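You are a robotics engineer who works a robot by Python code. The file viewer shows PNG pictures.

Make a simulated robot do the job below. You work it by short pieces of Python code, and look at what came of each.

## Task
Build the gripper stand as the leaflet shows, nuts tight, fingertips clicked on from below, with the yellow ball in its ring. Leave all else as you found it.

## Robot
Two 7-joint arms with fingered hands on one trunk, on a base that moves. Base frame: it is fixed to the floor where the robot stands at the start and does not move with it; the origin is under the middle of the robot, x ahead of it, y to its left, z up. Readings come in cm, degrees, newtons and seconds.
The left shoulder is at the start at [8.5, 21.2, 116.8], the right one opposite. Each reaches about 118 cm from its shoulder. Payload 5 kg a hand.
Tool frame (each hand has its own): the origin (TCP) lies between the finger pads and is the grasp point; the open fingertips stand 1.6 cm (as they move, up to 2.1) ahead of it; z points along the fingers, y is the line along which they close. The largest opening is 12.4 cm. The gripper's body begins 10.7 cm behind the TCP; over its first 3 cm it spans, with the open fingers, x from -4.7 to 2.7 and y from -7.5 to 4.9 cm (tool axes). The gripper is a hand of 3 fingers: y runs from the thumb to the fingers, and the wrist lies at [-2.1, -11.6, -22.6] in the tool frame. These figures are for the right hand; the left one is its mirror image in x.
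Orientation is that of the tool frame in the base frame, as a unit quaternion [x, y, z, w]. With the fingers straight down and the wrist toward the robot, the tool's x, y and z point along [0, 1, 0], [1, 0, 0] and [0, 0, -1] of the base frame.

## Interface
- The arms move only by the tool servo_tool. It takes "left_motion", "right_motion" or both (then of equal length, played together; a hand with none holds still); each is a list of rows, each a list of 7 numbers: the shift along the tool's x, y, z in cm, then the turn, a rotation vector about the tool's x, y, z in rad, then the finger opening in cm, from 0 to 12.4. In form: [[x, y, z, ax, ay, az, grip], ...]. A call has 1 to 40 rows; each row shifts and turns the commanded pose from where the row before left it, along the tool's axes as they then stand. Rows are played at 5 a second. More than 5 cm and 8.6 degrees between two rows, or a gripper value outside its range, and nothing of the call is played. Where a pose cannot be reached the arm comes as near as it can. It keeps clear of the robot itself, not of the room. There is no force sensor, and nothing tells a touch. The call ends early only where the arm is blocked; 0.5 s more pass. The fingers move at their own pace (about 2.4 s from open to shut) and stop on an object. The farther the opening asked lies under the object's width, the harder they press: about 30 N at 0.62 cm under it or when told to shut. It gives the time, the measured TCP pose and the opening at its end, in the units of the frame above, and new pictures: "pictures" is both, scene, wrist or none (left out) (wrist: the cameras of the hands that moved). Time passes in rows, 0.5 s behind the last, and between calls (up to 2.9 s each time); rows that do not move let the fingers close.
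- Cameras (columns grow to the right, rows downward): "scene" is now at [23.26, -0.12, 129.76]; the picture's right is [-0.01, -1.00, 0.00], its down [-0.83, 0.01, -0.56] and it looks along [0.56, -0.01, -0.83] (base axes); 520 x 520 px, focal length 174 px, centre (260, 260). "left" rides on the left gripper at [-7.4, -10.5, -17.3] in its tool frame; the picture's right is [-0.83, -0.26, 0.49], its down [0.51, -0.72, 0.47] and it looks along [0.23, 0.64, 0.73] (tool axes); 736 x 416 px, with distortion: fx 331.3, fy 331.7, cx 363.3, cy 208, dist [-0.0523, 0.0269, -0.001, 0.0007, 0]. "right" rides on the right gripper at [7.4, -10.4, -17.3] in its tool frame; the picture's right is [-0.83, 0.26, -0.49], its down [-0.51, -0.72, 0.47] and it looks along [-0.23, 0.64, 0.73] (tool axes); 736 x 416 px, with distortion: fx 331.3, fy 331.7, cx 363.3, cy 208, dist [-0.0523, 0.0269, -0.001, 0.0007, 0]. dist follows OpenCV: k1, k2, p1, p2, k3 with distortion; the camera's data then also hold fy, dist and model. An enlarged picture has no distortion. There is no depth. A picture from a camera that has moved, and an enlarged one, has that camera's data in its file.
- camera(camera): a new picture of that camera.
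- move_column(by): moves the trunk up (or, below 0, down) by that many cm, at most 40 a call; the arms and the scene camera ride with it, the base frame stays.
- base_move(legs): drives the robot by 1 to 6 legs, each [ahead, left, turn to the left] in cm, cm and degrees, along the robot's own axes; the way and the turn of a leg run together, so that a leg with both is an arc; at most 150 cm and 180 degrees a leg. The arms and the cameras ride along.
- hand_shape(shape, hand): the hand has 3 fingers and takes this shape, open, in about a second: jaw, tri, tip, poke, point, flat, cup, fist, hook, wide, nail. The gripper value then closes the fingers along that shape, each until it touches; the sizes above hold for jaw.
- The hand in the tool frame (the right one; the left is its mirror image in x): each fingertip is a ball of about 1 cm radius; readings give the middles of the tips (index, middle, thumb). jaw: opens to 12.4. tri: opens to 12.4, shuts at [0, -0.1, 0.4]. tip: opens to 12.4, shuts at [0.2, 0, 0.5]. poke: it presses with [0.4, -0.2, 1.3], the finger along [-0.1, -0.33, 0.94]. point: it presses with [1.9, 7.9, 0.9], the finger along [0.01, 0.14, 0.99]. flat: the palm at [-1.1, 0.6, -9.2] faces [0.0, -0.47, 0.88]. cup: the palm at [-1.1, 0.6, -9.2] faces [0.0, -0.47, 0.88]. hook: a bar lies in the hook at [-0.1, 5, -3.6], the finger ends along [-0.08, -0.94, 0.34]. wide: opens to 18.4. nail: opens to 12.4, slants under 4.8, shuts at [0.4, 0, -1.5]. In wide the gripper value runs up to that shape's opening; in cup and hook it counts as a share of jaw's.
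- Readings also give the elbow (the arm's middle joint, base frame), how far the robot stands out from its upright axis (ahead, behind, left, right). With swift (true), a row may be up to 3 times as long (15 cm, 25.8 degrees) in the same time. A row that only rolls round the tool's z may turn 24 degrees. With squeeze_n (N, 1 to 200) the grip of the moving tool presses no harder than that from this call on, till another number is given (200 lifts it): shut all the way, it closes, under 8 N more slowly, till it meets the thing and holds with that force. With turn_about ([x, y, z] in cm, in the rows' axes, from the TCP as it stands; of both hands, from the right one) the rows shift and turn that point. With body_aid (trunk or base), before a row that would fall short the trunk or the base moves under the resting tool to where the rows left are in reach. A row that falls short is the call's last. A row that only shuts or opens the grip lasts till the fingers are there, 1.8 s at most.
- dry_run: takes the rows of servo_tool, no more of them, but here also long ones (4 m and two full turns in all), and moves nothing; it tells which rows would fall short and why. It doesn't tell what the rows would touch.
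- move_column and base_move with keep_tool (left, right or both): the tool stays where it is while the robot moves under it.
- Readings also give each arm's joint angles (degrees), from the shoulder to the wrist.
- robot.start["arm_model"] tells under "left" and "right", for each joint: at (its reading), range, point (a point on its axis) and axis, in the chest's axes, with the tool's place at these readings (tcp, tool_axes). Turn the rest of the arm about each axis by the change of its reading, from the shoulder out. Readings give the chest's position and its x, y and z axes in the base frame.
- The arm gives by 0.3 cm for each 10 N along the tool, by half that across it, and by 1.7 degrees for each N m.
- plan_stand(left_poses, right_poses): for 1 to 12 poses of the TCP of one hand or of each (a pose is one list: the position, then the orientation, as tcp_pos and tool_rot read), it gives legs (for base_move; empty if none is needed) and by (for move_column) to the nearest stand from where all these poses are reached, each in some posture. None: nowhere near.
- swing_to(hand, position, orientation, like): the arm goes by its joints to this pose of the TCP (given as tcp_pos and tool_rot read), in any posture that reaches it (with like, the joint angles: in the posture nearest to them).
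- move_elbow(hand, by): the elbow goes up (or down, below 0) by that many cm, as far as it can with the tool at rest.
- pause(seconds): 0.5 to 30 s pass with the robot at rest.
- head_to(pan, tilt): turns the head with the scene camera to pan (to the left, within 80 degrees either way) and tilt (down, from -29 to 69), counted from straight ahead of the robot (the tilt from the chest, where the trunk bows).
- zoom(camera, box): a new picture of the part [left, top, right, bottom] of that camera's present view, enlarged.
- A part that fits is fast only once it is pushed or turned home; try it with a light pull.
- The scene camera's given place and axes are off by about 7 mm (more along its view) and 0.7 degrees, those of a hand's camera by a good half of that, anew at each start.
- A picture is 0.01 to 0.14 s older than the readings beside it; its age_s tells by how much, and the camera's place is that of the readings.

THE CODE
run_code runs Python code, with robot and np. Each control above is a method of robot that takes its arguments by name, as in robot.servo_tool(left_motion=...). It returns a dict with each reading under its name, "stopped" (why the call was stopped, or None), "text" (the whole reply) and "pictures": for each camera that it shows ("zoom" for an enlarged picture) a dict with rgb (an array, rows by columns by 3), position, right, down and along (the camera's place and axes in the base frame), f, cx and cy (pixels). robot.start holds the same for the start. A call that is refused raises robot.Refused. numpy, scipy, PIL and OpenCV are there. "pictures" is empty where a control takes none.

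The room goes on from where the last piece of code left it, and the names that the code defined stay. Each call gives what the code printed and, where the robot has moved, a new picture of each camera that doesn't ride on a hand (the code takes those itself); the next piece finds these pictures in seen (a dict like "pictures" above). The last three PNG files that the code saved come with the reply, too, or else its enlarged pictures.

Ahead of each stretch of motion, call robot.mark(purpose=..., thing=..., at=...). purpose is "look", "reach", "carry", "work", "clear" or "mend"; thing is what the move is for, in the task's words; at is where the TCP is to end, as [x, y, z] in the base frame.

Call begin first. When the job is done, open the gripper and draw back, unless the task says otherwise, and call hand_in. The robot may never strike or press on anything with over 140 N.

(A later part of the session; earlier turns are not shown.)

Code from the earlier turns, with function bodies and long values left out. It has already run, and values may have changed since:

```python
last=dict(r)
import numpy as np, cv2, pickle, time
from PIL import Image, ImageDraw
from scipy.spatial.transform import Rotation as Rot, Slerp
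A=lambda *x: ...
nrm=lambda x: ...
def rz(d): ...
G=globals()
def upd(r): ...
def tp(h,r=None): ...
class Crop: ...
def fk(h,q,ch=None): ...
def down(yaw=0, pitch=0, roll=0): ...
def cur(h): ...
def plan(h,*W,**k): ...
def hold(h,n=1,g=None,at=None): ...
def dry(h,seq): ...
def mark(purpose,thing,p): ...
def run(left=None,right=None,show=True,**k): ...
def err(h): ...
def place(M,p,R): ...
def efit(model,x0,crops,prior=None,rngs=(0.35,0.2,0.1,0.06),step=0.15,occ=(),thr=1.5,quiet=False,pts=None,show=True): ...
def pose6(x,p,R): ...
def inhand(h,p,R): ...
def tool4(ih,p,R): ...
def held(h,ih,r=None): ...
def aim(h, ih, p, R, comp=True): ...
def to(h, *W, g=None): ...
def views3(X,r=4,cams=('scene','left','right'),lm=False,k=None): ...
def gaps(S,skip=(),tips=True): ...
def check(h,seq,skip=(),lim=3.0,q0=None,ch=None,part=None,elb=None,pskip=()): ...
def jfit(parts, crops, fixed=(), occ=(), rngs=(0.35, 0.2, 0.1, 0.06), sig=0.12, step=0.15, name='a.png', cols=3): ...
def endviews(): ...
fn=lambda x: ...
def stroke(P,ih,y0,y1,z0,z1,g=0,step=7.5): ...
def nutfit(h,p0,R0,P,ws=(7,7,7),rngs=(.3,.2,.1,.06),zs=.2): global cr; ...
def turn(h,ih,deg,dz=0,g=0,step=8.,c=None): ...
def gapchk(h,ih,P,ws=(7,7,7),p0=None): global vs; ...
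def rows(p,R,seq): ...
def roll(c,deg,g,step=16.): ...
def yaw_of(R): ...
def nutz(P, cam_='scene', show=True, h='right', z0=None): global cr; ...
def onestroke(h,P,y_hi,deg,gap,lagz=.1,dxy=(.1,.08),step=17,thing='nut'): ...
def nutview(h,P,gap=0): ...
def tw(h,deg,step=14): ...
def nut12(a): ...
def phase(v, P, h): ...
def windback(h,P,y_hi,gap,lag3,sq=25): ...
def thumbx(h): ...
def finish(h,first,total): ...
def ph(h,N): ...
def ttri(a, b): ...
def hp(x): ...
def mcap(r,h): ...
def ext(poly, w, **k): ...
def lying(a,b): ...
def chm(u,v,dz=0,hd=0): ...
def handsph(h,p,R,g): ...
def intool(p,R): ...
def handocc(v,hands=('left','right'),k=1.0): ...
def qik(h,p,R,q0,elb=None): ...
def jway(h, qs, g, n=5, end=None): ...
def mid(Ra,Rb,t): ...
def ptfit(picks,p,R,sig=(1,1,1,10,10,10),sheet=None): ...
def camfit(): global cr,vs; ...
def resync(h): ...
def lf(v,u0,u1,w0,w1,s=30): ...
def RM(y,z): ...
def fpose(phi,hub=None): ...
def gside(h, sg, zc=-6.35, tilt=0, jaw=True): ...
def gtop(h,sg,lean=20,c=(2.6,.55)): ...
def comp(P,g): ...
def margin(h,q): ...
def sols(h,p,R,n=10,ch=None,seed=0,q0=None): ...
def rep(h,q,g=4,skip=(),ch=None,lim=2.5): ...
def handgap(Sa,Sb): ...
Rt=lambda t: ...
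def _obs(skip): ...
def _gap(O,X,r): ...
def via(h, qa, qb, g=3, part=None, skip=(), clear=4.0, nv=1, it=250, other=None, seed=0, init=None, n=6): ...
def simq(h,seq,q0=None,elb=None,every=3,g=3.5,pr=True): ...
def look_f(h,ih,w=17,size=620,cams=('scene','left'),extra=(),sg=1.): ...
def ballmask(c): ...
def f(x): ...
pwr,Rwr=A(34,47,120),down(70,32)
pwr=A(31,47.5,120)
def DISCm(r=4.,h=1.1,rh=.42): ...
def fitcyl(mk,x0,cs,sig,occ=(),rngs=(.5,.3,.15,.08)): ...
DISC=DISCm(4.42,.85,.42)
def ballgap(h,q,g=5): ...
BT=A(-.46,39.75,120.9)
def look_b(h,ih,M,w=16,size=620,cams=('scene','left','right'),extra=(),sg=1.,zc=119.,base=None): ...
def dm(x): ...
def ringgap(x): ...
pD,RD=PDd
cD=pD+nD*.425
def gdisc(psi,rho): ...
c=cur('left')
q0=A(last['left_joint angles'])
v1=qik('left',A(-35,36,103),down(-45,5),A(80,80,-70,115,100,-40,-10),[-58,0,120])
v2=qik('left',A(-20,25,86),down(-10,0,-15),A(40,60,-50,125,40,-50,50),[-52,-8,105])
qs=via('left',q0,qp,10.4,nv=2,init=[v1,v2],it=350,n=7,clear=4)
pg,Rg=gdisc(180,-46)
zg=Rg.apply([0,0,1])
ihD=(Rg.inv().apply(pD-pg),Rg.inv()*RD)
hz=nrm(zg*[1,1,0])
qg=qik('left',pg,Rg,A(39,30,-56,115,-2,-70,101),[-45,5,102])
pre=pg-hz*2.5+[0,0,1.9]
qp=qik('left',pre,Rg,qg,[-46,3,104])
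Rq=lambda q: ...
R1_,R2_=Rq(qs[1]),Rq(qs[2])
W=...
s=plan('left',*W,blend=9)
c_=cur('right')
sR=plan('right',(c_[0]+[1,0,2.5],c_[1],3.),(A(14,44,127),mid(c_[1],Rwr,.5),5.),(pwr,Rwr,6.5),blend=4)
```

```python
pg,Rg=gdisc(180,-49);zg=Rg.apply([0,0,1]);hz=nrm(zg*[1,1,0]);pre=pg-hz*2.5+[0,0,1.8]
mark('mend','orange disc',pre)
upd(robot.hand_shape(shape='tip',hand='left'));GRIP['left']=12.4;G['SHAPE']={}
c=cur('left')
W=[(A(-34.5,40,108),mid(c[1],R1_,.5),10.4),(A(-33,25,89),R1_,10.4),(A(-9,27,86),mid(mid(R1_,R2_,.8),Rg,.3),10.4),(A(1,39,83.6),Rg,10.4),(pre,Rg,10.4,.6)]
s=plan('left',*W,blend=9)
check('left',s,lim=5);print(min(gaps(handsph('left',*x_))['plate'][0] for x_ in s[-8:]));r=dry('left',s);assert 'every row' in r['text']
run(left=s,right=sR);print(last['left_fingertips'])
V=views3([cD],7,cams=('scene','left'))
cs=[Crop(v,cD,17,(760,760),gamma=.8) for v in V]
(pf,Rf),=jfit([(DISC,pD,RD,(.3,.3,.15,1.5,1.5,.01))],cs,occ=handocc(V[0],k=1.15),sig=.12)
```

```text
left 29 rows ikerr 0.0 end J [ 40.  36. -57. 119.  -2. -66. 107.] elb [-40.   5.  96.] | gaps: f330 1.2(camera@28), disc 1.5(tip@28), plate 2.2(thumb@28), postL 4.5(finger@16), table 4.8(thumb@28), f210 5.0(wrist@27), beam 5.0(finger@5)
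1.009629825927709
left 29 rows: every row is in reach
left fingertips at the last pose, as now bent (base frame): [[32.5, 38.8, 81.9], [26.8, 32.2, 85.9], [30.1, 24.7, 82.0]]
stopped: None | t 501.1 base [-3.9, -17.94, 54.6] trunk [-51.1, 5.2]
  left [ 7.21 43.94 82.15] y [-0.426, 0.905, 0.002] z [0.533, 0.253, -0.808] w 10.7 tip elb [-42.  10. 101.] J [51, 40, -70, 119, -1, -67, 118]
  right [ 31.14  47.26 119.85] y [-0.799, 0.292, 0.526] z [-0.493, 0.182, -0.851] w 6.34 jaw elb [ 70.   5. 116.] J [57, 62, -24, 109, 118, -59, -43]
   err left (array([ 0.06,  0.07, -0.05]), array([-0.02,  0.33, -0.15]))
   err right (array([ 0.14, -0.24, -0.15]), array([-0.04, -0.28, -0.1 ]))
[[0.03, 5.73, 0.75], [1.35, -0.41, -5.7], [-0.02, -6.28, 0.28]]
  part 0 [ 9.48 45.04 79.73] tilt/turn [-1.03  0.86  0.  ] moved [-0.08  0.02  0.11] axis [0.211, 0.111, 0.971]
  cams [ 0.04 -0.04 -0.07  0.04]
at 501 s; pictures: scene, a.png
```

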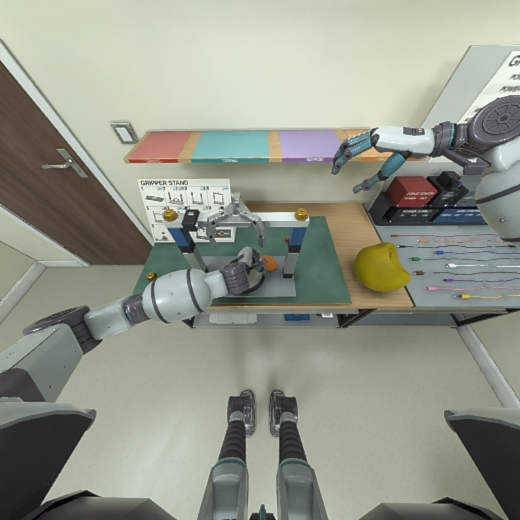

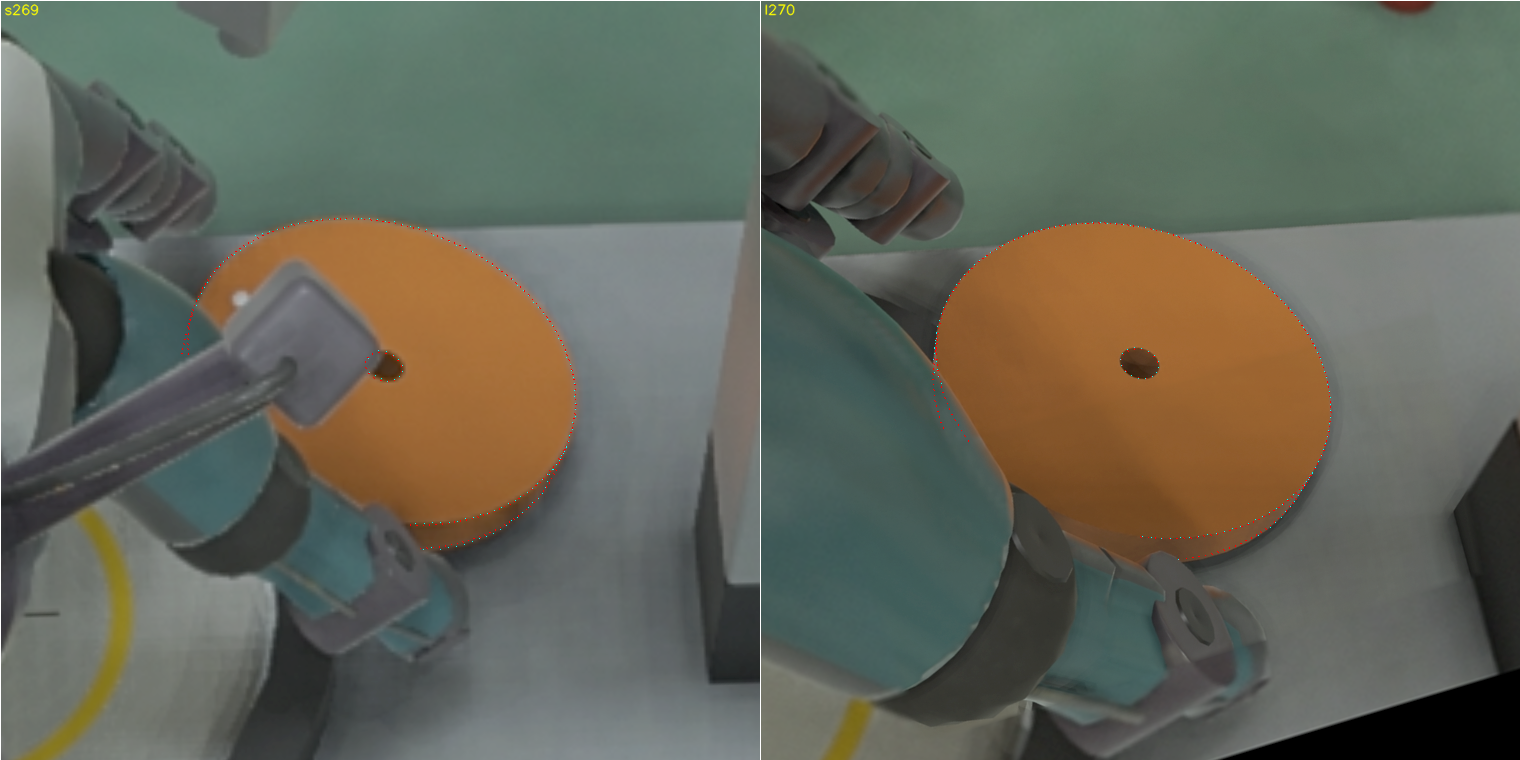

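```python
pD,RD=pf,Rf;nD=RD.apply([0,0,1]);cD=pD+nD*.40;ax0=nrm(np.cross(nD,[0,0,1]))
pg,Rg=gdisc(180,-49);e=err('left')[0];t=pg-e*.6+Rg.apply([0,.12,0])
s=plan('left',(t-hz*.6+[0,0,.7],Rg,10.2,.5),(t,Rg,10.1,.3),blend=1)
mark('reach','orange disc',t);run(left=s)
def tipsin(h,P): return [P[1].inv().apply(tp(h)[0]+tp(h)[1].apply(t_)-P[0]).round(2) for t_ in last[h+'_fingertips']]
V=views3([cD],7,cams=('scene','left'))
cs=[Crop(v,cD,17,(760,760),gamma=.8) for v in V]
(pf,Rf),=jfit([(DISC,pD,RD,(.15,.15,.1,1,1,.01))],cs,occ=handocc(V[0],k=1.15),sig=.12)
tt=tipsin('left',(pf,Rf));print(tt,(tt[0]+tt[2])/2)
```

```text
stopped: None | t 502.1 base [-3.9, -17.94, 54.6] trunk [-51.1, 5.2]
  left [ 9.26 45.02 80.47] y [-0.465, 0.885, 0.004] z [0.506, 0.269, -0.819] w 10.56 tip elb [-39.  11.  99.] J [51, 36, -70, 115, -2, -70, 118]
   err left (array([ 0.02, -0.  , -0.05]), array([0.07, 0.3 , 0.03]))
  part 0 [ 9.53 44.95 79.69] tilt/turn [ 0.02 -0.09 -0.  ] moved [ 0.05 -0.09 -0.04] axis [0.21, 0.11, 0.972]
  cams [-0.03 -0.01  0.07  0.01]
[array([-2.53,  5.12,  0.24]), array([-4.64, -2.69,  3.45]), array([ 2.63, -5.35,  0.47])] [ 0.05 -0.11  0.35]
at 502 s; pictures: scene, a.png
```

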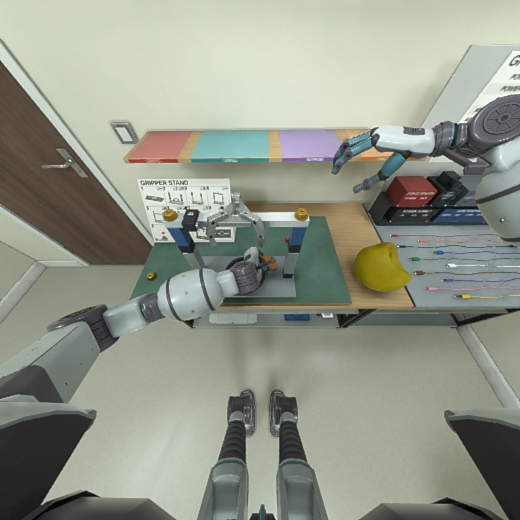

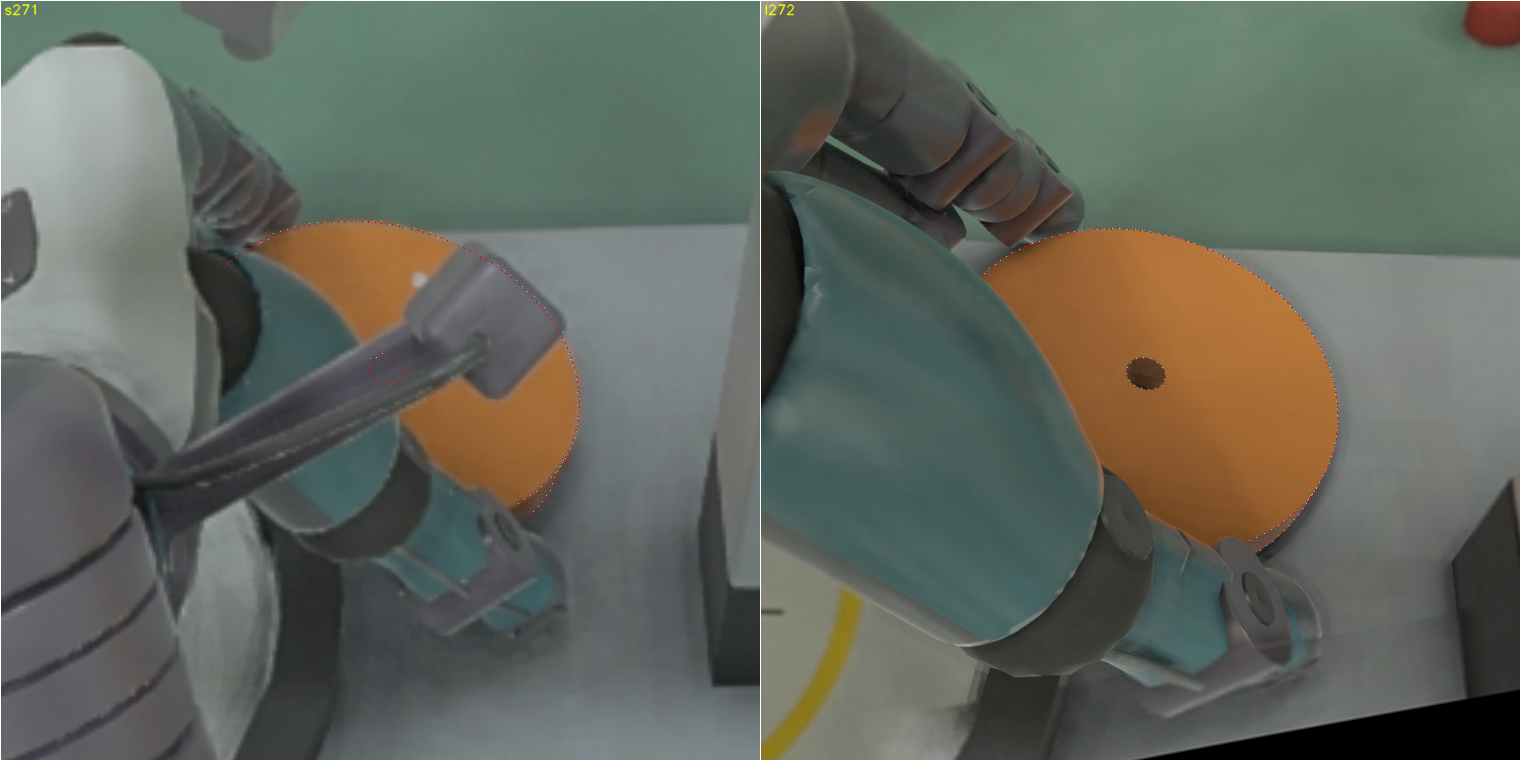

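```python
pD,RD=pf,Rf
run(left=hold('left',3,0.),squeeze_n=13);print(last['left_fingertips'])
V=views3([cD],7,cams=('scene','left'))
cs=[Crop(v,cD,17,(760,760),gamma=.8) for v in V]
(pf,Rf),=jfit([(DISC,pD,RD,(.25,.25,.15,2,2,.01))],cs,occ=handocc(V[0],k=1.15),sig=.12)
tt=tipsin('left',(pf,Rf));print(tt,(tt[0]+tt[2])/2)
ihD=inhand('left',pf,Rf);c=cur('left')
mark('carry','orange disc',BT+[0,0,1.5])
run(left=to('left',(c[0]+[0,0,.7],c[1],2),(c[0]+[0,0,1.5]-hz*1.2,c[1],2)));print(last['left_fingertips'])
pp,Rp=held('left',ihD);V=views3([pp],7,cams=('scene','left'))
cs=[Crop(v,pp,17,(760,760),gamma=.8) for v in V]
(pf,Rf),=jfit([(DISC,pp,Rp,(.25,.25,.25,4,4,.01))],cs,occ=handocc(V[0],k=1.15),sig=.12)
tt=tipsin('left',(pf,Rf));print(tt,(tt[0]+tt[2])/2)
```

```text
stopped: None | t 505.1 base [-3.9, -17.94, 54.6] trunk [-51.1, 5.2]
  left [ 9.27 45.01 80.43] y [-0.466, 0.885, 0.001] z [0.507, 0.268, -0.819] w 8.55 tip elb [-39.  11.  99.] J [51, 36, -70, 115, -2, -70, 118]
   err left (array([ 0.02, -0.01, -0.09]), array([-0.05,  0.23,  0.1 ]))
[[0.09, 5.85, 0.62], [1.29, -0.41, -6.77], [-0.03, -4.31, 0.31]]
  part 0 [ 9.33 45.42 79.79] tilt/turn [ 0.55 -0.1  -0.  ] moved [-0.2   0.47  0.11] axis [0.208, 0.101, 0.973]
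  cams [ 0.01 -0.02 -0.07  0.02]
[array([-2.56,  4.9 ,  0.05]), array([-5.25, -3.56,  4.1 ]), array([ 2.04, -4.16,  0.41])] [-0.26  0.37  0.23]
stopped: None | t 506.3 base [-3.9, -17.94, 54.6] trunk [-51.1, 5.2]
  left [ 8.08 44.6  81.87] y [-0.465, 0.885, 0.004] z [0.506, 0.269, -0.819] w 8.54 tip elb [-41.  11. 100.] J [51, 38, -70, 117, -1, -70, 118]
   err left (array([-0.09,  0.09, -0.15]), array([0.07, 0.3 , 0.03]))
[[0.09, 5.85, 0.62], [1.32, -0.26, -7.07], [-0.03, -4.31, 0.31]]
  part 0 [ 8.08 45.49 81.  ] tilt/turn [-0.47  0.41 -0.  ] moved [-0.06  0.48 -0.24] axis [0.216, 0.107, 0.97]
  cams [-0.03 -0.07 -0.    0.08]
[array([-2.55,  4.39,  0.26]), array([-5.55, -4.09,  4.4 ]), array([ 2.05, -4.67,  0.58])] [-0.25 -0.14  0.42]
at 506 s; pictures: scene, a.png
```

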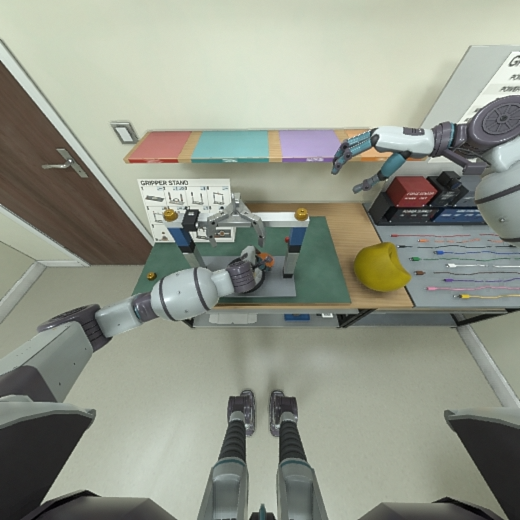

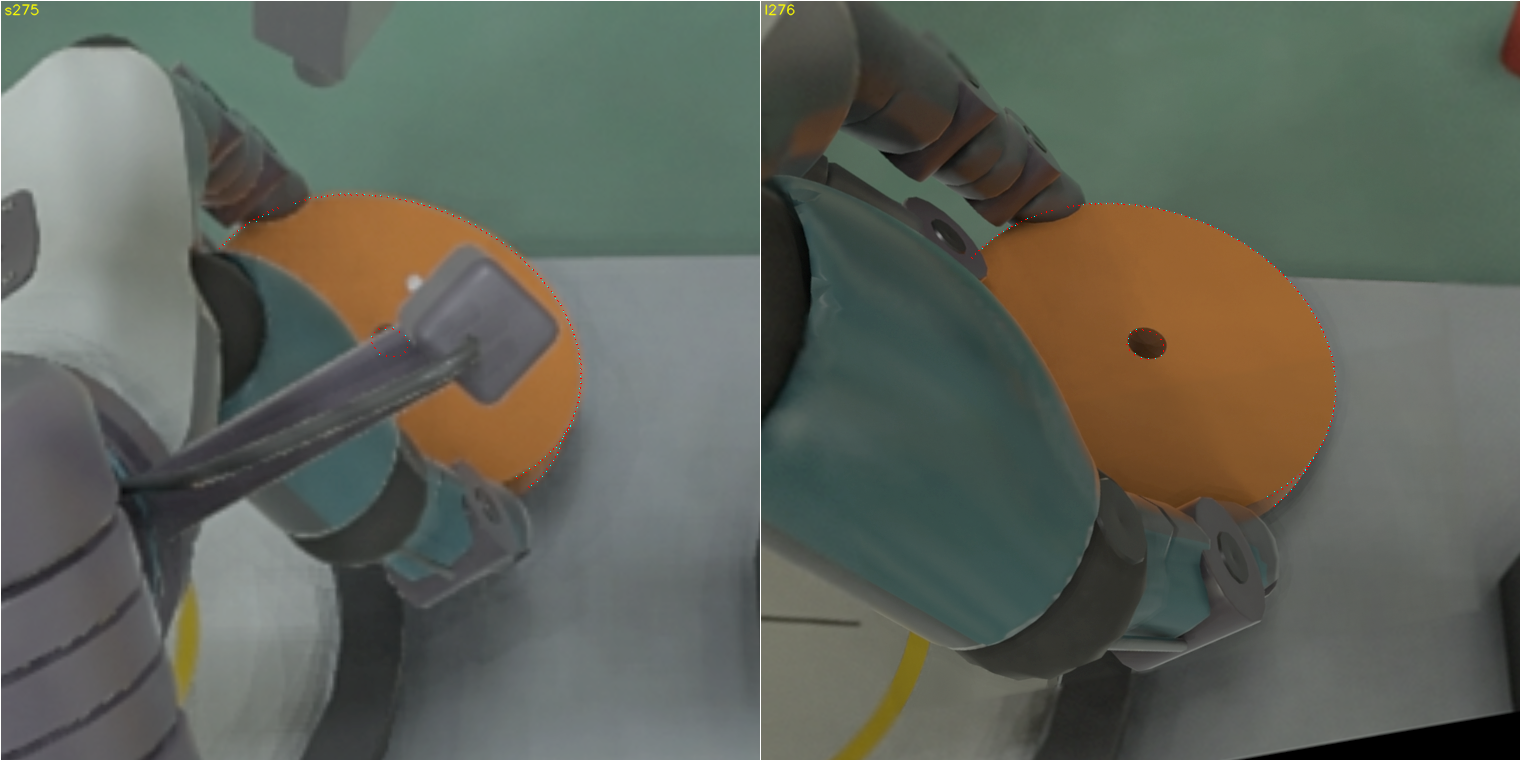

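```python
ihD=inhand('left',pf,Rf);OBST.pop('disc',None);c=cur('left');q0=A(last['left_joint angles'])
for yaw in(-50,-55,-60):
    a,Ra=tool4(ihD,BT+[0,0,1.2],rz(yaw));print(yaw,Ra.apply([0,1,0]))
a,Ra=tool4(ihD,BT+[0,0,1.3],rz(-57))
qe=qik('left',a+[-5,0,2],Ra,A(86,62,-61,117,118,-51,27),[-57,8,125])
p1_=c[0]-hz*5+[0,0,.8];q1=qik('left',p1_,c[1],q0)
v1=qik('left',A(-10,25,87),mid(R2_,c[1],.3),A(45,70,-66,135,3,-40,95),[-58,-4,115]);v2=qik('left',A(-34,25,92),R1_,A(59,95,-73,126,99,-29,-30),[-62,-10,128]);v3=qik('left',A(-33,38,120),mid(R1_,Ra,.6),A(80,85,-60,112,130,-50,-20),[-61,-3,130])
qs=via('left',q1,qe,9,(DISC[:1],ihD),init=[v1,v2,v3],it=400,n=6,clear=4)
s=plan('left',(p1_,c[1],0.,.6),*[(*w_[:3],.8) for w_ in jway('left',qs,0.,3,end=(a+[-5,0,2],Ra))],(a,Ra,0.,.4),blend=5,acc=.22)
simq('left',s,g=9,every=4);check('left',s,lim=5,part=(DISC[:1],ihD),pskip=('table','plate'));dry('left',s)
```

```text
-50 [ 0.38  0.93 -0.  ]
-55 [ 0.46  0.89 -0.  ]
-60 [ 0.53  0.85 -0.  ]
via [[27.0, 75.0, -57.0, 139.0, -23.0, -26.0, 112.0], [83.0, 102.0, -88.0, 135.0, 107.0, -32.0, -28.0], [61.0, 84.0, -37.0, 101.0, 134.0, -74.0, -5.0]] cost 208 gap 0.8 len 103 turn 148 [[-6.0, 27.0, 91.0], [-26.0, 23.0, 100.0], [-33.0, 38.0, 120.0]]
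0 [ 8. 44. 82.] J [49, 38, -68, 118, -1, -70, 117] m 25 elb [-41.  10. 100.] | f330 1.0(camera), plate 2.2(thumb), table 4.7(thumb)
4 [ 0. 40. 85.] J [40, 50, -62, 127, -8, -59, 113] m 17 elb [-49.   2. 103.] | plate 3.7(thumb)
8 [-5. 32. 89.] J [31, 67, -58, 135, -18, -36, 111] m 9 elb [-57.  -5. 112.] | 
12 [-11.  27.  90.] J [38, 81, -64, 138, -1, -25, 89] m 5 elb [-61.  -7. 123.] | 
16 [-21.  26.  92.] J [53, 91, -69, 137, 50, -27, 34] m 6 elb [-62.  -9. 131.] | 
20 [-26.  25. 101.] J [58, 102, -63, 133, 112, -30, -28] m 10 elb [-62. -15. 139.] | 
24 [-30.  32. 108.] J [65, 93, -55, 118, 122, -53, -18] m 26 elb [-62. -11. 134.] | blueL 4.3(finger), beam 4.4(finger)
28 [-33.  37. 118.] J [69, 86, -48, 103, 134, -70, -8] m 30 elb [-62.  -6. 131.] | 
32 [-22.  40. 121.] J [69, 77, -42, 109, 126, -66, 10] m 35 elb [-60.  -0. 127.] | 
36 [-11.  40. 123.] J [71, 68, -40, 116, 116, -62, 27] m 27 elb [-58.   5. 123.] | 
40 [ -3.  39. 124.] J [72, 61, -41, 121, 107, -59, 38] m 23 elb [-55.  10. 120.] | beam 3.4(tip)
42 [ -1.  39. 123.] J [72, 59, -42, 121, 104, -58, 40] m 22 elb [-54.  11. 119.] | beam 3.4(tip)
left 43 rows ikerr 0.0 end J [ 72.  59. -42. 121. 104. -58.  40.] elb [-54.  11. 119.] | gaps: beam 0.9(tip@42), f330 1.0(camera@0), plate 2.0(thumb@0), beam* 2.7(PART@39), postL 4.5(palm@7), blueL* 4.5(PART@31), blueL 4.7(palm@7), table 4.7(thumb@0), f210 4.9(wrist@2)
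left 40 rows: every row is in reach
left fingertips at the last pose, as now bent (base frame): [[27.0, 35.0, 122.5], [18.7, 38.4, 126.6], [17.8, 30.9, 122.7]]
at 506 s; pictures: scene
```

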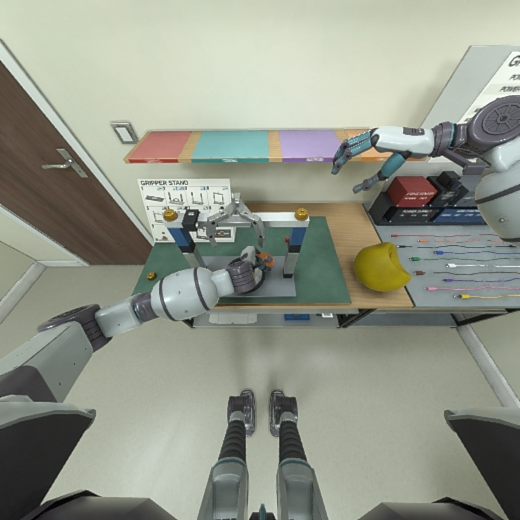

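```python
WW=[(*w_[:3],.8) for w_ in jway('left',qs,0.,3,end=(a+[-5,0,2],Ra))]
s1=plan('left',(p1_,c[1],0.,.6),*WW[:2],blend=5,acc=.22);print(s1[-1][0])
run(left=s1);print(last['left_fingertips'])
pp,Rp=held('left',ihD);V=views3([pp],7,cams=('scene','left'))
cs=[Crop(v,pp,17,(700,700),gamma=.8) for v in V]
(pf,Rf),=jfit([(DISC,pp,Rp,(.25,.25,.25,4,4,.01))],cs,occ=handocc(V[0],k=1.15),sig=.12)
tt=tipsin('left',(pf,Rf));print(tt,(tt[0]+tt[2])/2)
s=plan('left',*WW[3:],(a,Ra,0.,.4),blend=6,acc=.22)
simq('left',s,g=9,every=5);check('left',s,lim=5,part=(DISC[:1],ihD),pskip=('table','plate'));dry('left',s)
```

```text
[-4.17 34.44 88.29]
stopped: None | t 508.8 base [-3.89, -17.94, 54.6] trunk [-51.1, 5.2]
  left [-4.21 34.43 88.42] y [-0.106, 0.948, 0.3] z [0.573, 0.305, -0.761] w 8.46 tip elb [-56.  -1. 113.] J [44, 66, -71, 133, -22, -42, 119]
   err left (array([-0.05, -0.01,  0.13]), array([ 0.07,  0.03, -0.11]))
[[0.09, 5.85, 0.62], [1.32, -0.26, -7.07], [0.02, -4.19, 0.37]]
  part 0 [-3.74 35.53 87.71] tilt/turn [-0.83  1.65  0.  ] moved [ 0.14  0.05 -0.13] axis [0.263, -0.258, 0.93]
  cams [-0.04 -0.01  0.05 -0.01]
[array([-2.76,  4.27,  0.4 ]), array([-5.74, -4.32,  4.29]), array([ 1.9 , -4.63,  0.55])] [-0.43 -0.18  0.48]
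0 [-5. 34. 88.] J [43, 67, -70, 133, -20, -41, 117] m 10 elb [-57.  -2. 113.] | postL 4.2(palm), blueL 4.3(palm), f210 4.9(palm)
5 [-13.  29.  89.] J [52, 80, -76, 137, 5, -29, 86] m 7 elb [-61.  -5. 124.] | postL 4.1(mid), blueL 4.4(palm)
10 [-24.  25.  94.] J [64, 95, -76, 137, 71, -28, 11] m 7 elb [-62. -12. 134.] | 
15 [-29.  29. 104.] J [71, 96, -66, 124, 117, -45, -22] m 19 elb [-62. -13. 135.] | blueL 4.1(finger), beam 4.6(finger)
20 [-33.  36. 116.] J [77, 87, -58, 106, 132, -67, -10] m 31 elb [-62.  -7. 132.] | 
25 [-22.  40. 121.] J [76, 78, -51, 109, 128, -64, 9] m 35 elb [-60.  -0. 128.] | 
30 [ -9.  40. 124.] J [77, 68, -46, 118, 116, -58, 29] m 26 elb [-57.   6. 124.] | 
35 [ -1.  39. 123.] J [76, 61, -47, 121, 106, -55, 39] m 22 elb [-55.  11. 121.] | beam 3.4(tip)
left 36 rows ikerr 0.0 end J [ 76.  61. -47. 121. 106. -55.  39.] elb [-55.  11. 121.] | gaps: beam 0.9(tip@35), beam* 2.7(PART@32), blueL 3.5(palm@3), postL 3.7(palm@2), blueL* 4.6(PART@24), f210 4.9(palm@0)
left 36 rows: every row is in reach
left fingertips at the last pose, as now bent (base frame): [[27.0, 35.1, 122.5], [18.7, 38.4, 126.6], [17.9, 30.9, 122.7]]
at 509 s; pictures: scene, a.png
```

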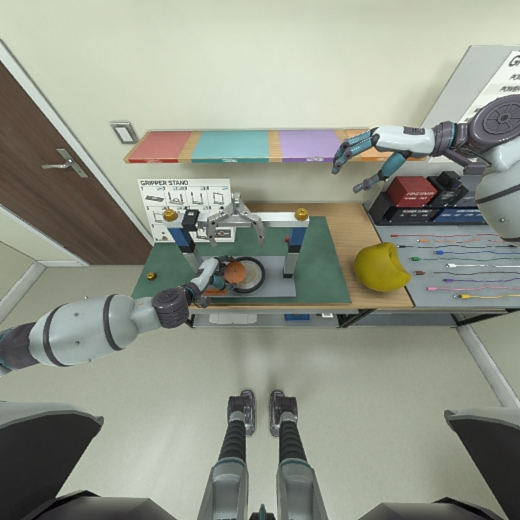

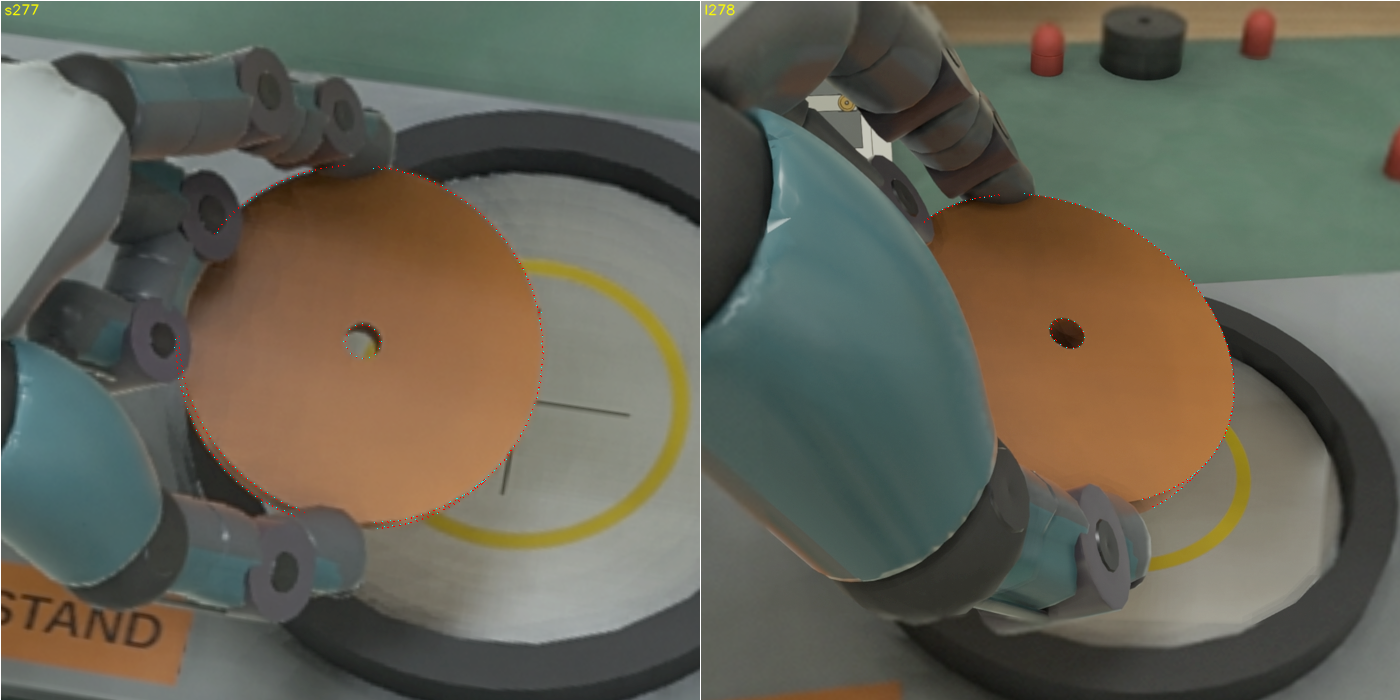

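```python
def holepx(v,X):
    c_=Crop(v,X,3,(300,300));g_=c_.img.astype(float).sum(2);m=g_<(np.median(g_)+g_.min())/2;n,lab,st,ce=cv2.connectedComponentsWithStats(m.astype(np.uint8));i=1+st[1:,4].argmax();return c_.ton(ce[i]+.5),st[i,4]
for n in('l274','l276','l278'):
    v=VIEWS[n];pp_,Rp_=held('left',ihD,v.read);print(n,holepx(v,pp_+Rp_.apply([0,0,.85]))[0].round(4).tolist(),v.read['left_fingertips'])
ims=[]
for n in('l276','l278'):
    v=VIEWS[n];xx,yy=np.meshgrid(np.linspace(-.35,.4,750),np.linspace(-.2,.5,700));ims.append(v.sample(np.stack([xx,yy],-1)))
Image.fromarray(np.dstack([ims[0][...,0],ims[1][...,0],ims[1][...,0]])).save('a.png')
```

```text
l274 [0.0209, 0.1653] [[0.09, 5.85, 0.62], [1.29, -0.41, -6.77], [-0.03, -4.31, 0.31]]
l276 [0.0206, 0.166] [[0.09, 5.85, 0.62], [1.32, -0.26, -7.07], [-0.03, -4.31, 0.31]]
l278 [0.021, 0.1653] [[0.09, 5.85, 0.62], [1.32, -0.26, -7.07], [0.02, -4.19, 0.37]]
at 509 s; pictures: a.png
```

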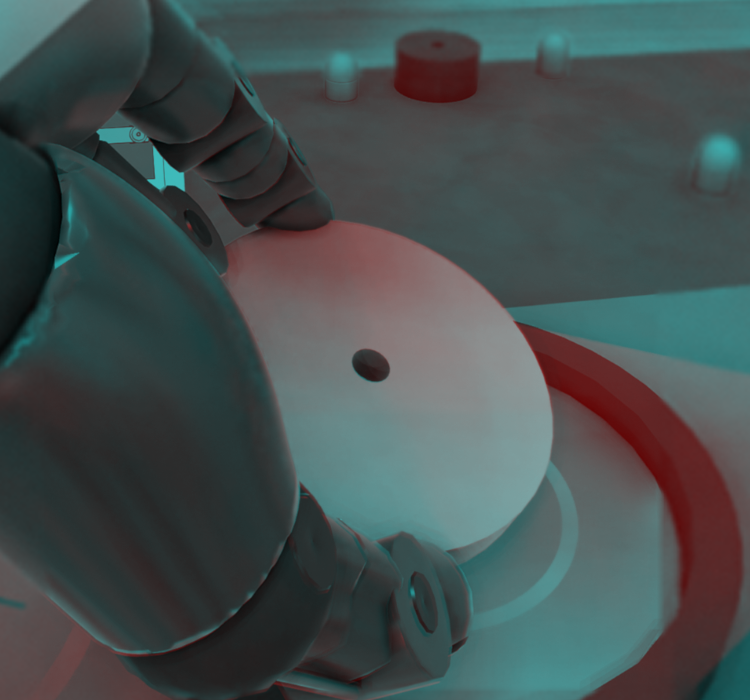

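```python
ihD=inhand('left',pf,Rf);a,Ra=tool4(ihD,BT+[0,0,1.0],rz(-57))
s=plan('left',*WW[3:],(a,Ra,0.,.4),blend=6,acc=.22)
mark('carry','orange disc',a);run(left=s);print(last['left_fingertips'])
Pf,top=look_b('left',ihD,DISC,w=17)
```

```text
stopped: None | t 516.4 base [-3.89, -17.94, 54.6] trunk [-51.1, 5.2]
  left [ -1.52  39.56 122.65] y [0.482, 0.876, 0.003] z [0.675, -0.369, -0.639] w 8.47 tip elb [-57.  10. 127.] J [91, 66, -67, 121, 114, -45, 34]
   err left (array([ 0.03,  0.11, -0.07]), array([-0.04,  0.33, -0.24]))
[[0.09, 5.85, 0.62], [1.32, -0.26, -7.07], [0.02, -4.19, 0.37]]
  part 0 [ -0.44  39.8  121.71] tilt/turn [3.76 5.21 0.  ] moved [-0.01 -0.06 -0.11] axis [0.096, -0.065, 0.993]
  part 1 [ -0.48  39.71 112.88] tilt/turn [-0.04 -0.01  0.01] moved [-0.02 -0.02  0.01] axis [-0.0, 0.001, 1.0]
  cams [-0.07 -0.02  0.11  0.02  0.03  0.04]
  part - bolt top [0.04 0.08 0.83]
at 516 s; pictures: scene, a.png
```

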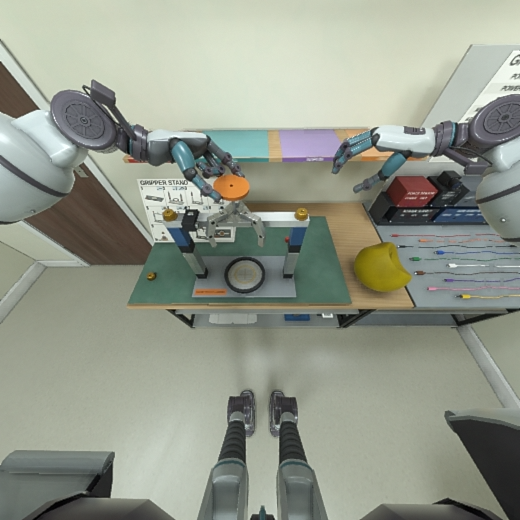

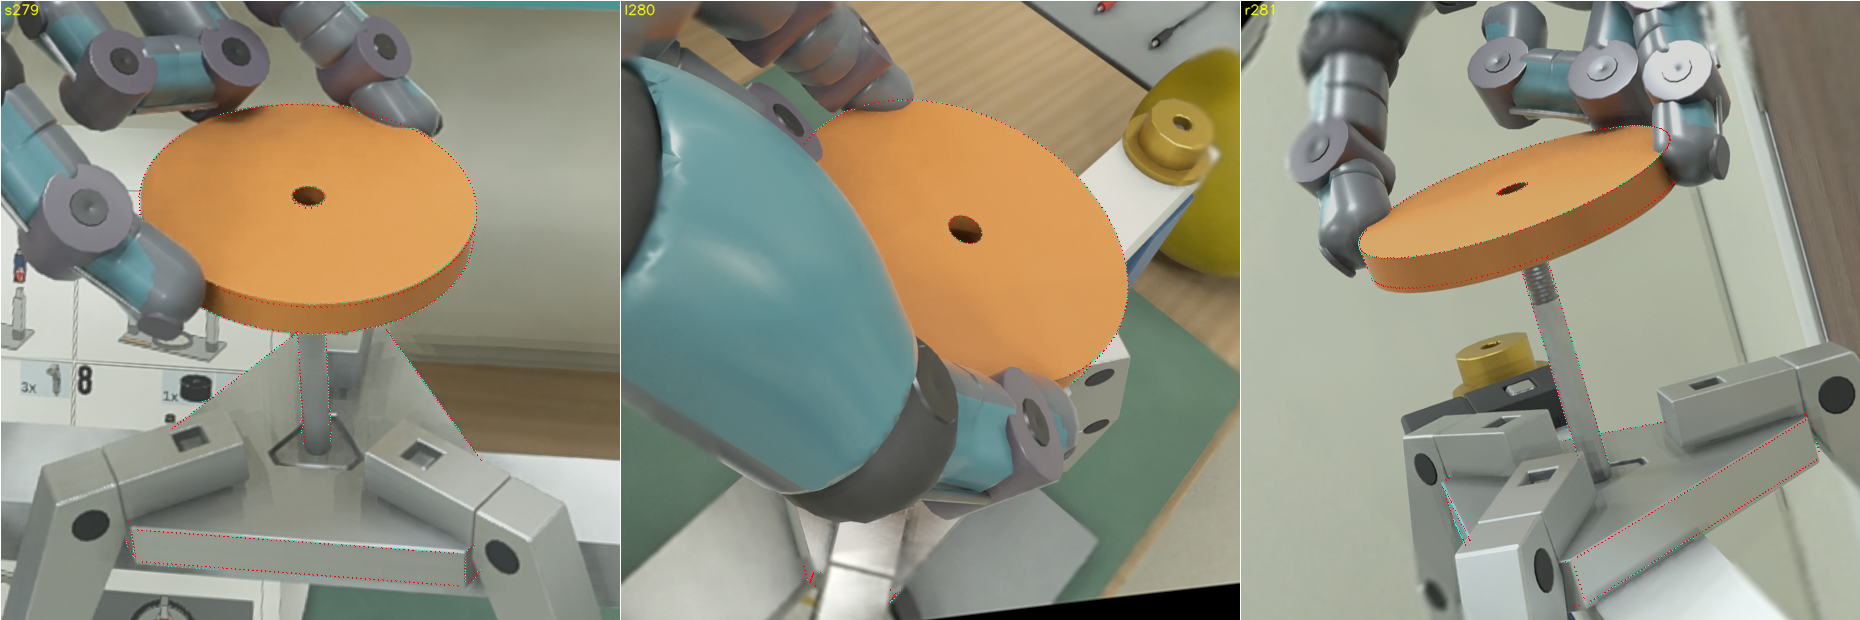

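```python
cs=[Crop(v,Pf[0],12,(620,620),gamma=.8) for v in V];occ=handocc(V[0],('left',),1.15)
x=efit(lambda x:place(DISCm(x[6],x[5]),*pose6(np.r_[x[:5],0],*Pf)),A(0,0,-.05,0,0,.95,4.42),cs,rngs=(.12,.08,.05),occ=occ)
DISC=DISCm(x[6],x[5]);Pf=pose6(np.r_[x[:5],0],*Pf);ihD=inhand('left',*Pf)
def level(R): 
    n=R.apply([0,0,1]);ax=np.cross(n,[0,0,1]);return Rot.from_rotvec(nrm(ax)*np.arcsin(np.linalg.norm(ax)))*R
a,Ra=aim('left',ihD,top+[0,0,.5],level(Pf[1]))
s=to('left',(a,Ra,4));run(left=s)
Pf,top=look_b('left',ihD,DISC,w=17)
```

```text
x [-0.01  0.01 -0.13  0.04  0.04  0.99  4.41] 
 sd [0.02 0.01 0.02 0.16 0.14 0.02 0.01] n 483 inl 0.98
stopped: None | t 517.5 base [-3.9, -17.94, 54.6] trunk [-51.1, 5.2]
  left [ -1.63  39.6  122.49] y [0.479, 0.878, -0.003] z [0.735, -0.403, -0.545] w 8.47 tip elb [-57.   9. 126.] J [87, 67, -65, 120, 121, -43, 30]
   err left (array([0.04, 0.17, 0.06]), array([ 0.23,  0.22, -0.07]))
  part 0 [ -0.41  39.74 121.51] tilt/turn [0.01 0.4  0.  ] moved [ 0.05 -0.04  0.  ] axis [0.005, -0.005, 1.0]
  part 1 [ -0.49  39.76 112.89] tilt/turn [-0.03  0.05 -0.12] moved [-0.03  0.03  0.02] axis [0.001, 0.0, 1.0]
  cams [-0.05 -0.03 -0.01 -0.04  0.06  0.1 ]
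  part - bolt top [ 0.07 -0.02  0.63]
at 518 s; pictures: scene, a.png
```

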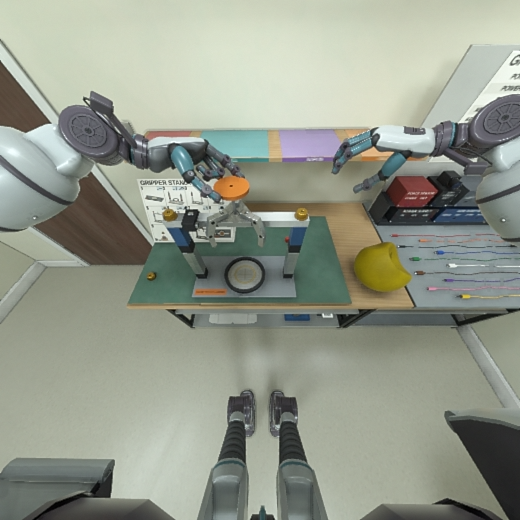

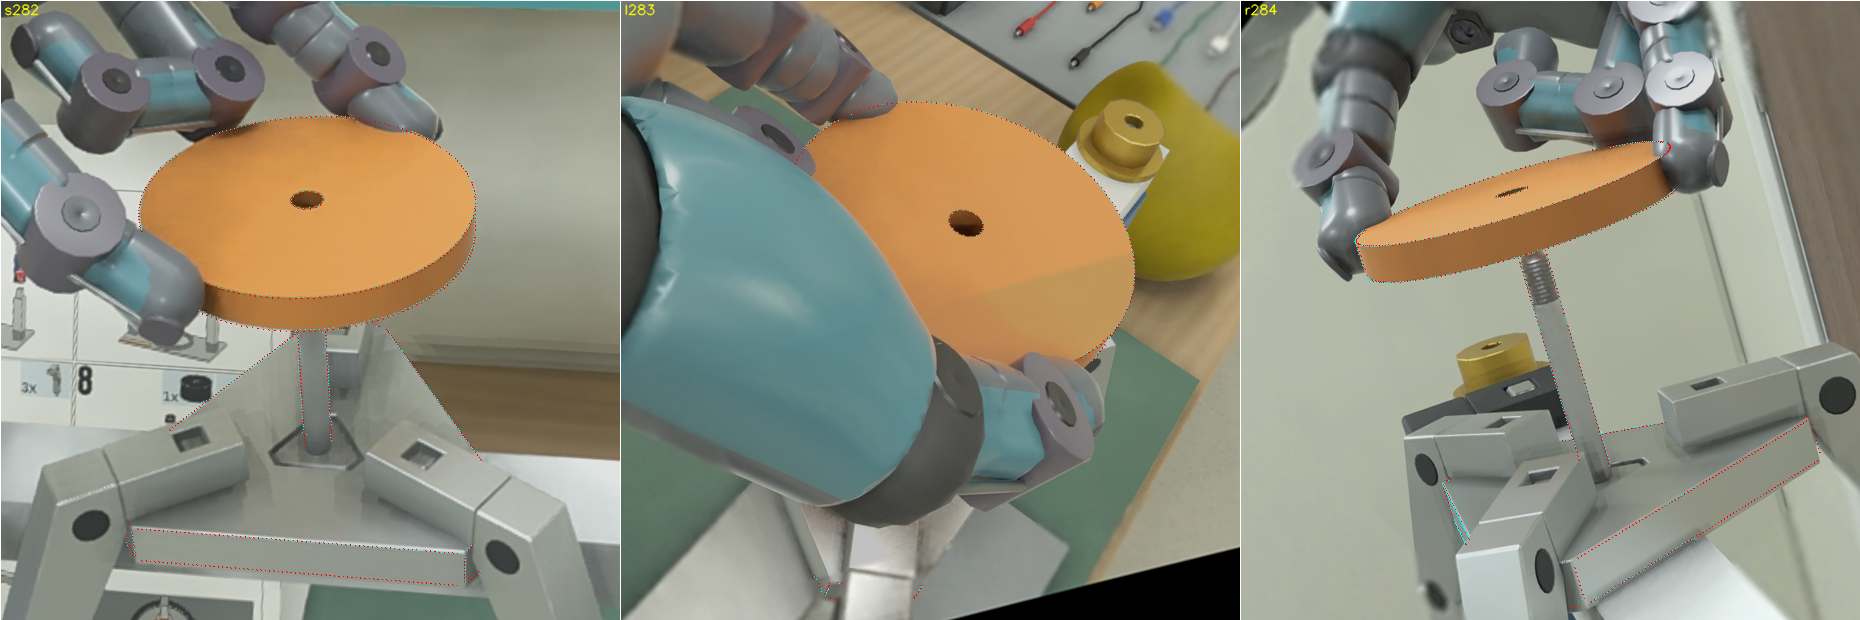

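```python
ihD=inhand('left',*Pf);a,Ra=aim('left',ihD,top+[0,0,-.4],level(Pf[1]))
s=to('left',(a+[0,0,.65],Ra,1),(a,Ra,3));mark('carry','orange disc',a-[0,0,5]);run(left=s)
Pf,top=look_b('left',ihD,DISC,w=17)
```

```text
stopped: None | t 518.7 base [-3.9, -17.94, 54.6] trunk [-51.1, 5.2]
  left [ -1.59  39.46 121.54] y [0.482, 0.876, -0.005] z [0.738, -0.409, -0.537] w 8.47 tip elb [-57.   9. 126.] J [86, 67, -65, 120, 121, -42, 29]
   err left (array([0.16, 0.  , 0.14]), array([ 0.14,  0.08, -0.27]))
  part 0 [ -0.43  39.83 120.51] tilt/turn [0.39 0.98 0.  ] moved [-0.07  0.24 -0.06] axis [0.015, -0.005, 1.0]
  part 1 [ -0.51  39.82 112.85] tilt/turn [-0.11  0.12 -0.24] moved [-0.05  0.09 -0.02] axis [0.002, 0.002, 1.0]
  cams [-0.06 -0.02  0.08  0.08 -0.02  0.17]
  part - bolt top [ 0.06 -0.01 -0.34]
at 519 s; pictures: scene, a.png
```

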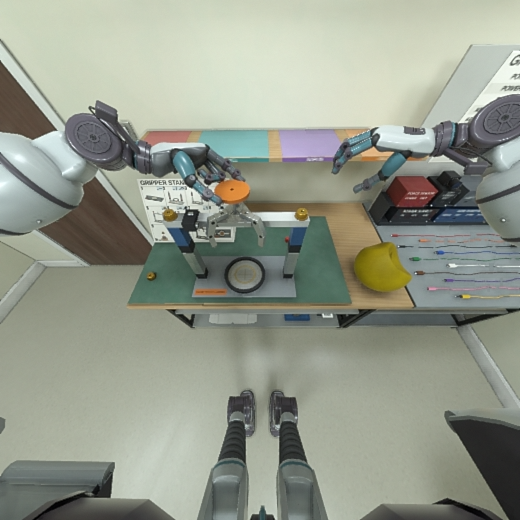

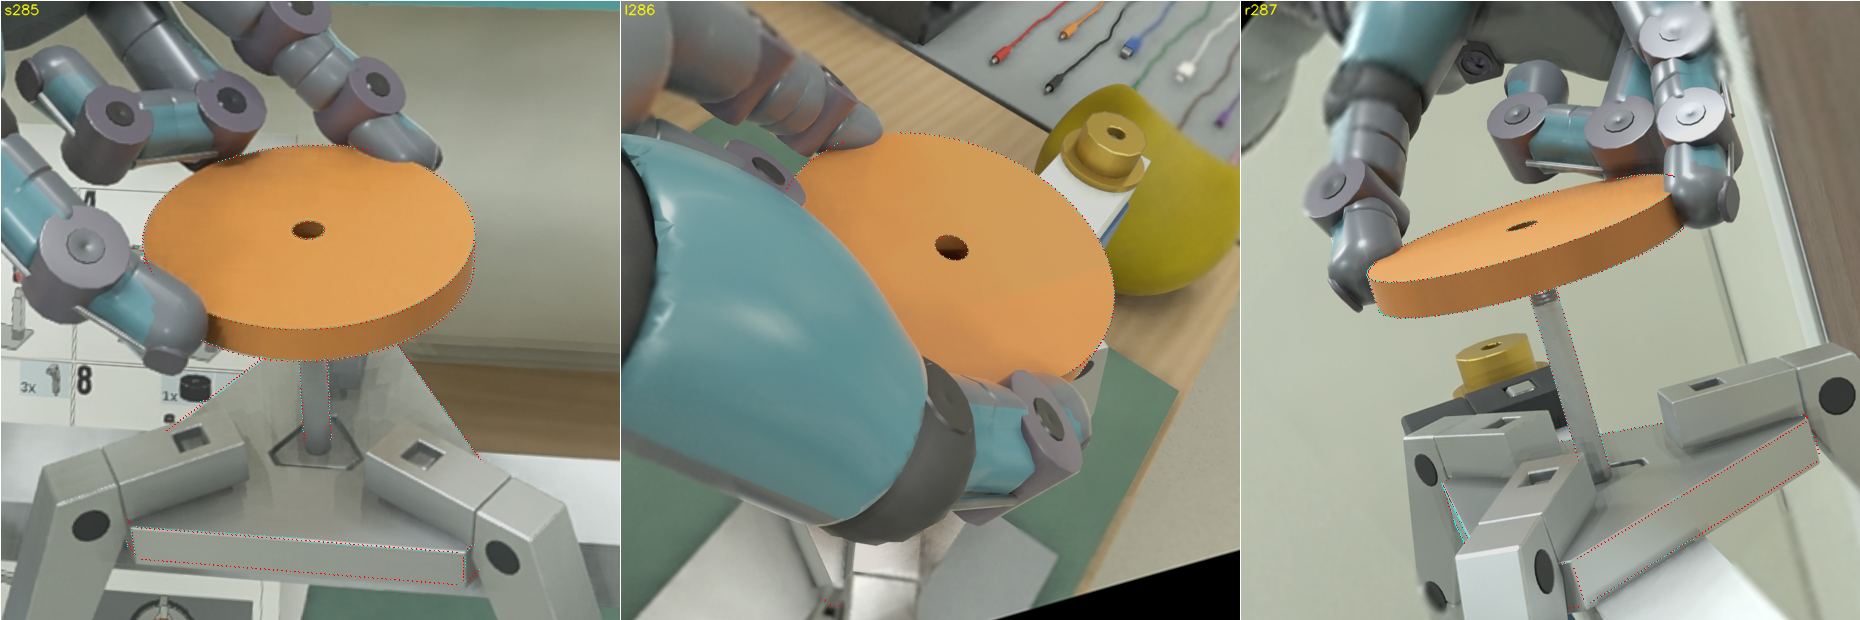

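```python
c=cur('left');dz=Pf[0][2]-115.85
s=to('left',(c[0]+[-.06,.02,-1.0],c[1],2),(c[0]+[-.08,.02,-dz+.6],c[1],4),(c[0]+[-.08,.02,-dz],c[1],2))
print(min((round(v[0],2),k,v[1]) for k,v in gaps(handsph('left',s[-1][0]+[0,0,.1],c[1],9)).items()))
run(left=s);ihD=inhand('left',*Pf) if False else ihD
Pf,top=look_b('left',ihD,DISC,w=17,zc=117,sg=1.5)
```

```text
(np.float64(0.37), 'f90', 'tip')
stopped: None | t 520.7 base [-3.9, -17.94, 54.6] trunk [-51.1, 5.2]
  left [ -1.74  39.55 116.69] y [0.479, 0.878, -0.007] z [0.739, -0.407, -0.537] w 8.43 tip elb [-57.   8. 124.] J [82, 67, -67, 119, 121, -40, 24]
   err left (array([ 0.09,  0.08, -0.05]), array([ 0.03,  0.13, -0.05]))
  part 0 [ -0.56  39.78 115.81] tilt/turn [ 0.08  0.32 -0.  ] moved [-0.05  0.09  0.09] axis [0.004, 0.002, 1.0]
  part 1 [ -0.54  39.79 112.91] tilt/turn [-0.06  0.09  0.15] moved [-0.08  0.06  0.04] axis [0.002, 0.001, 1.0]
  cams [-0.09 -0.06  0.08 -0.01  0.    0.1 ]
  part - bolt top [-0.03 -0.02 -5.1 ]
at 521 s; pictures: scene, a.png
```

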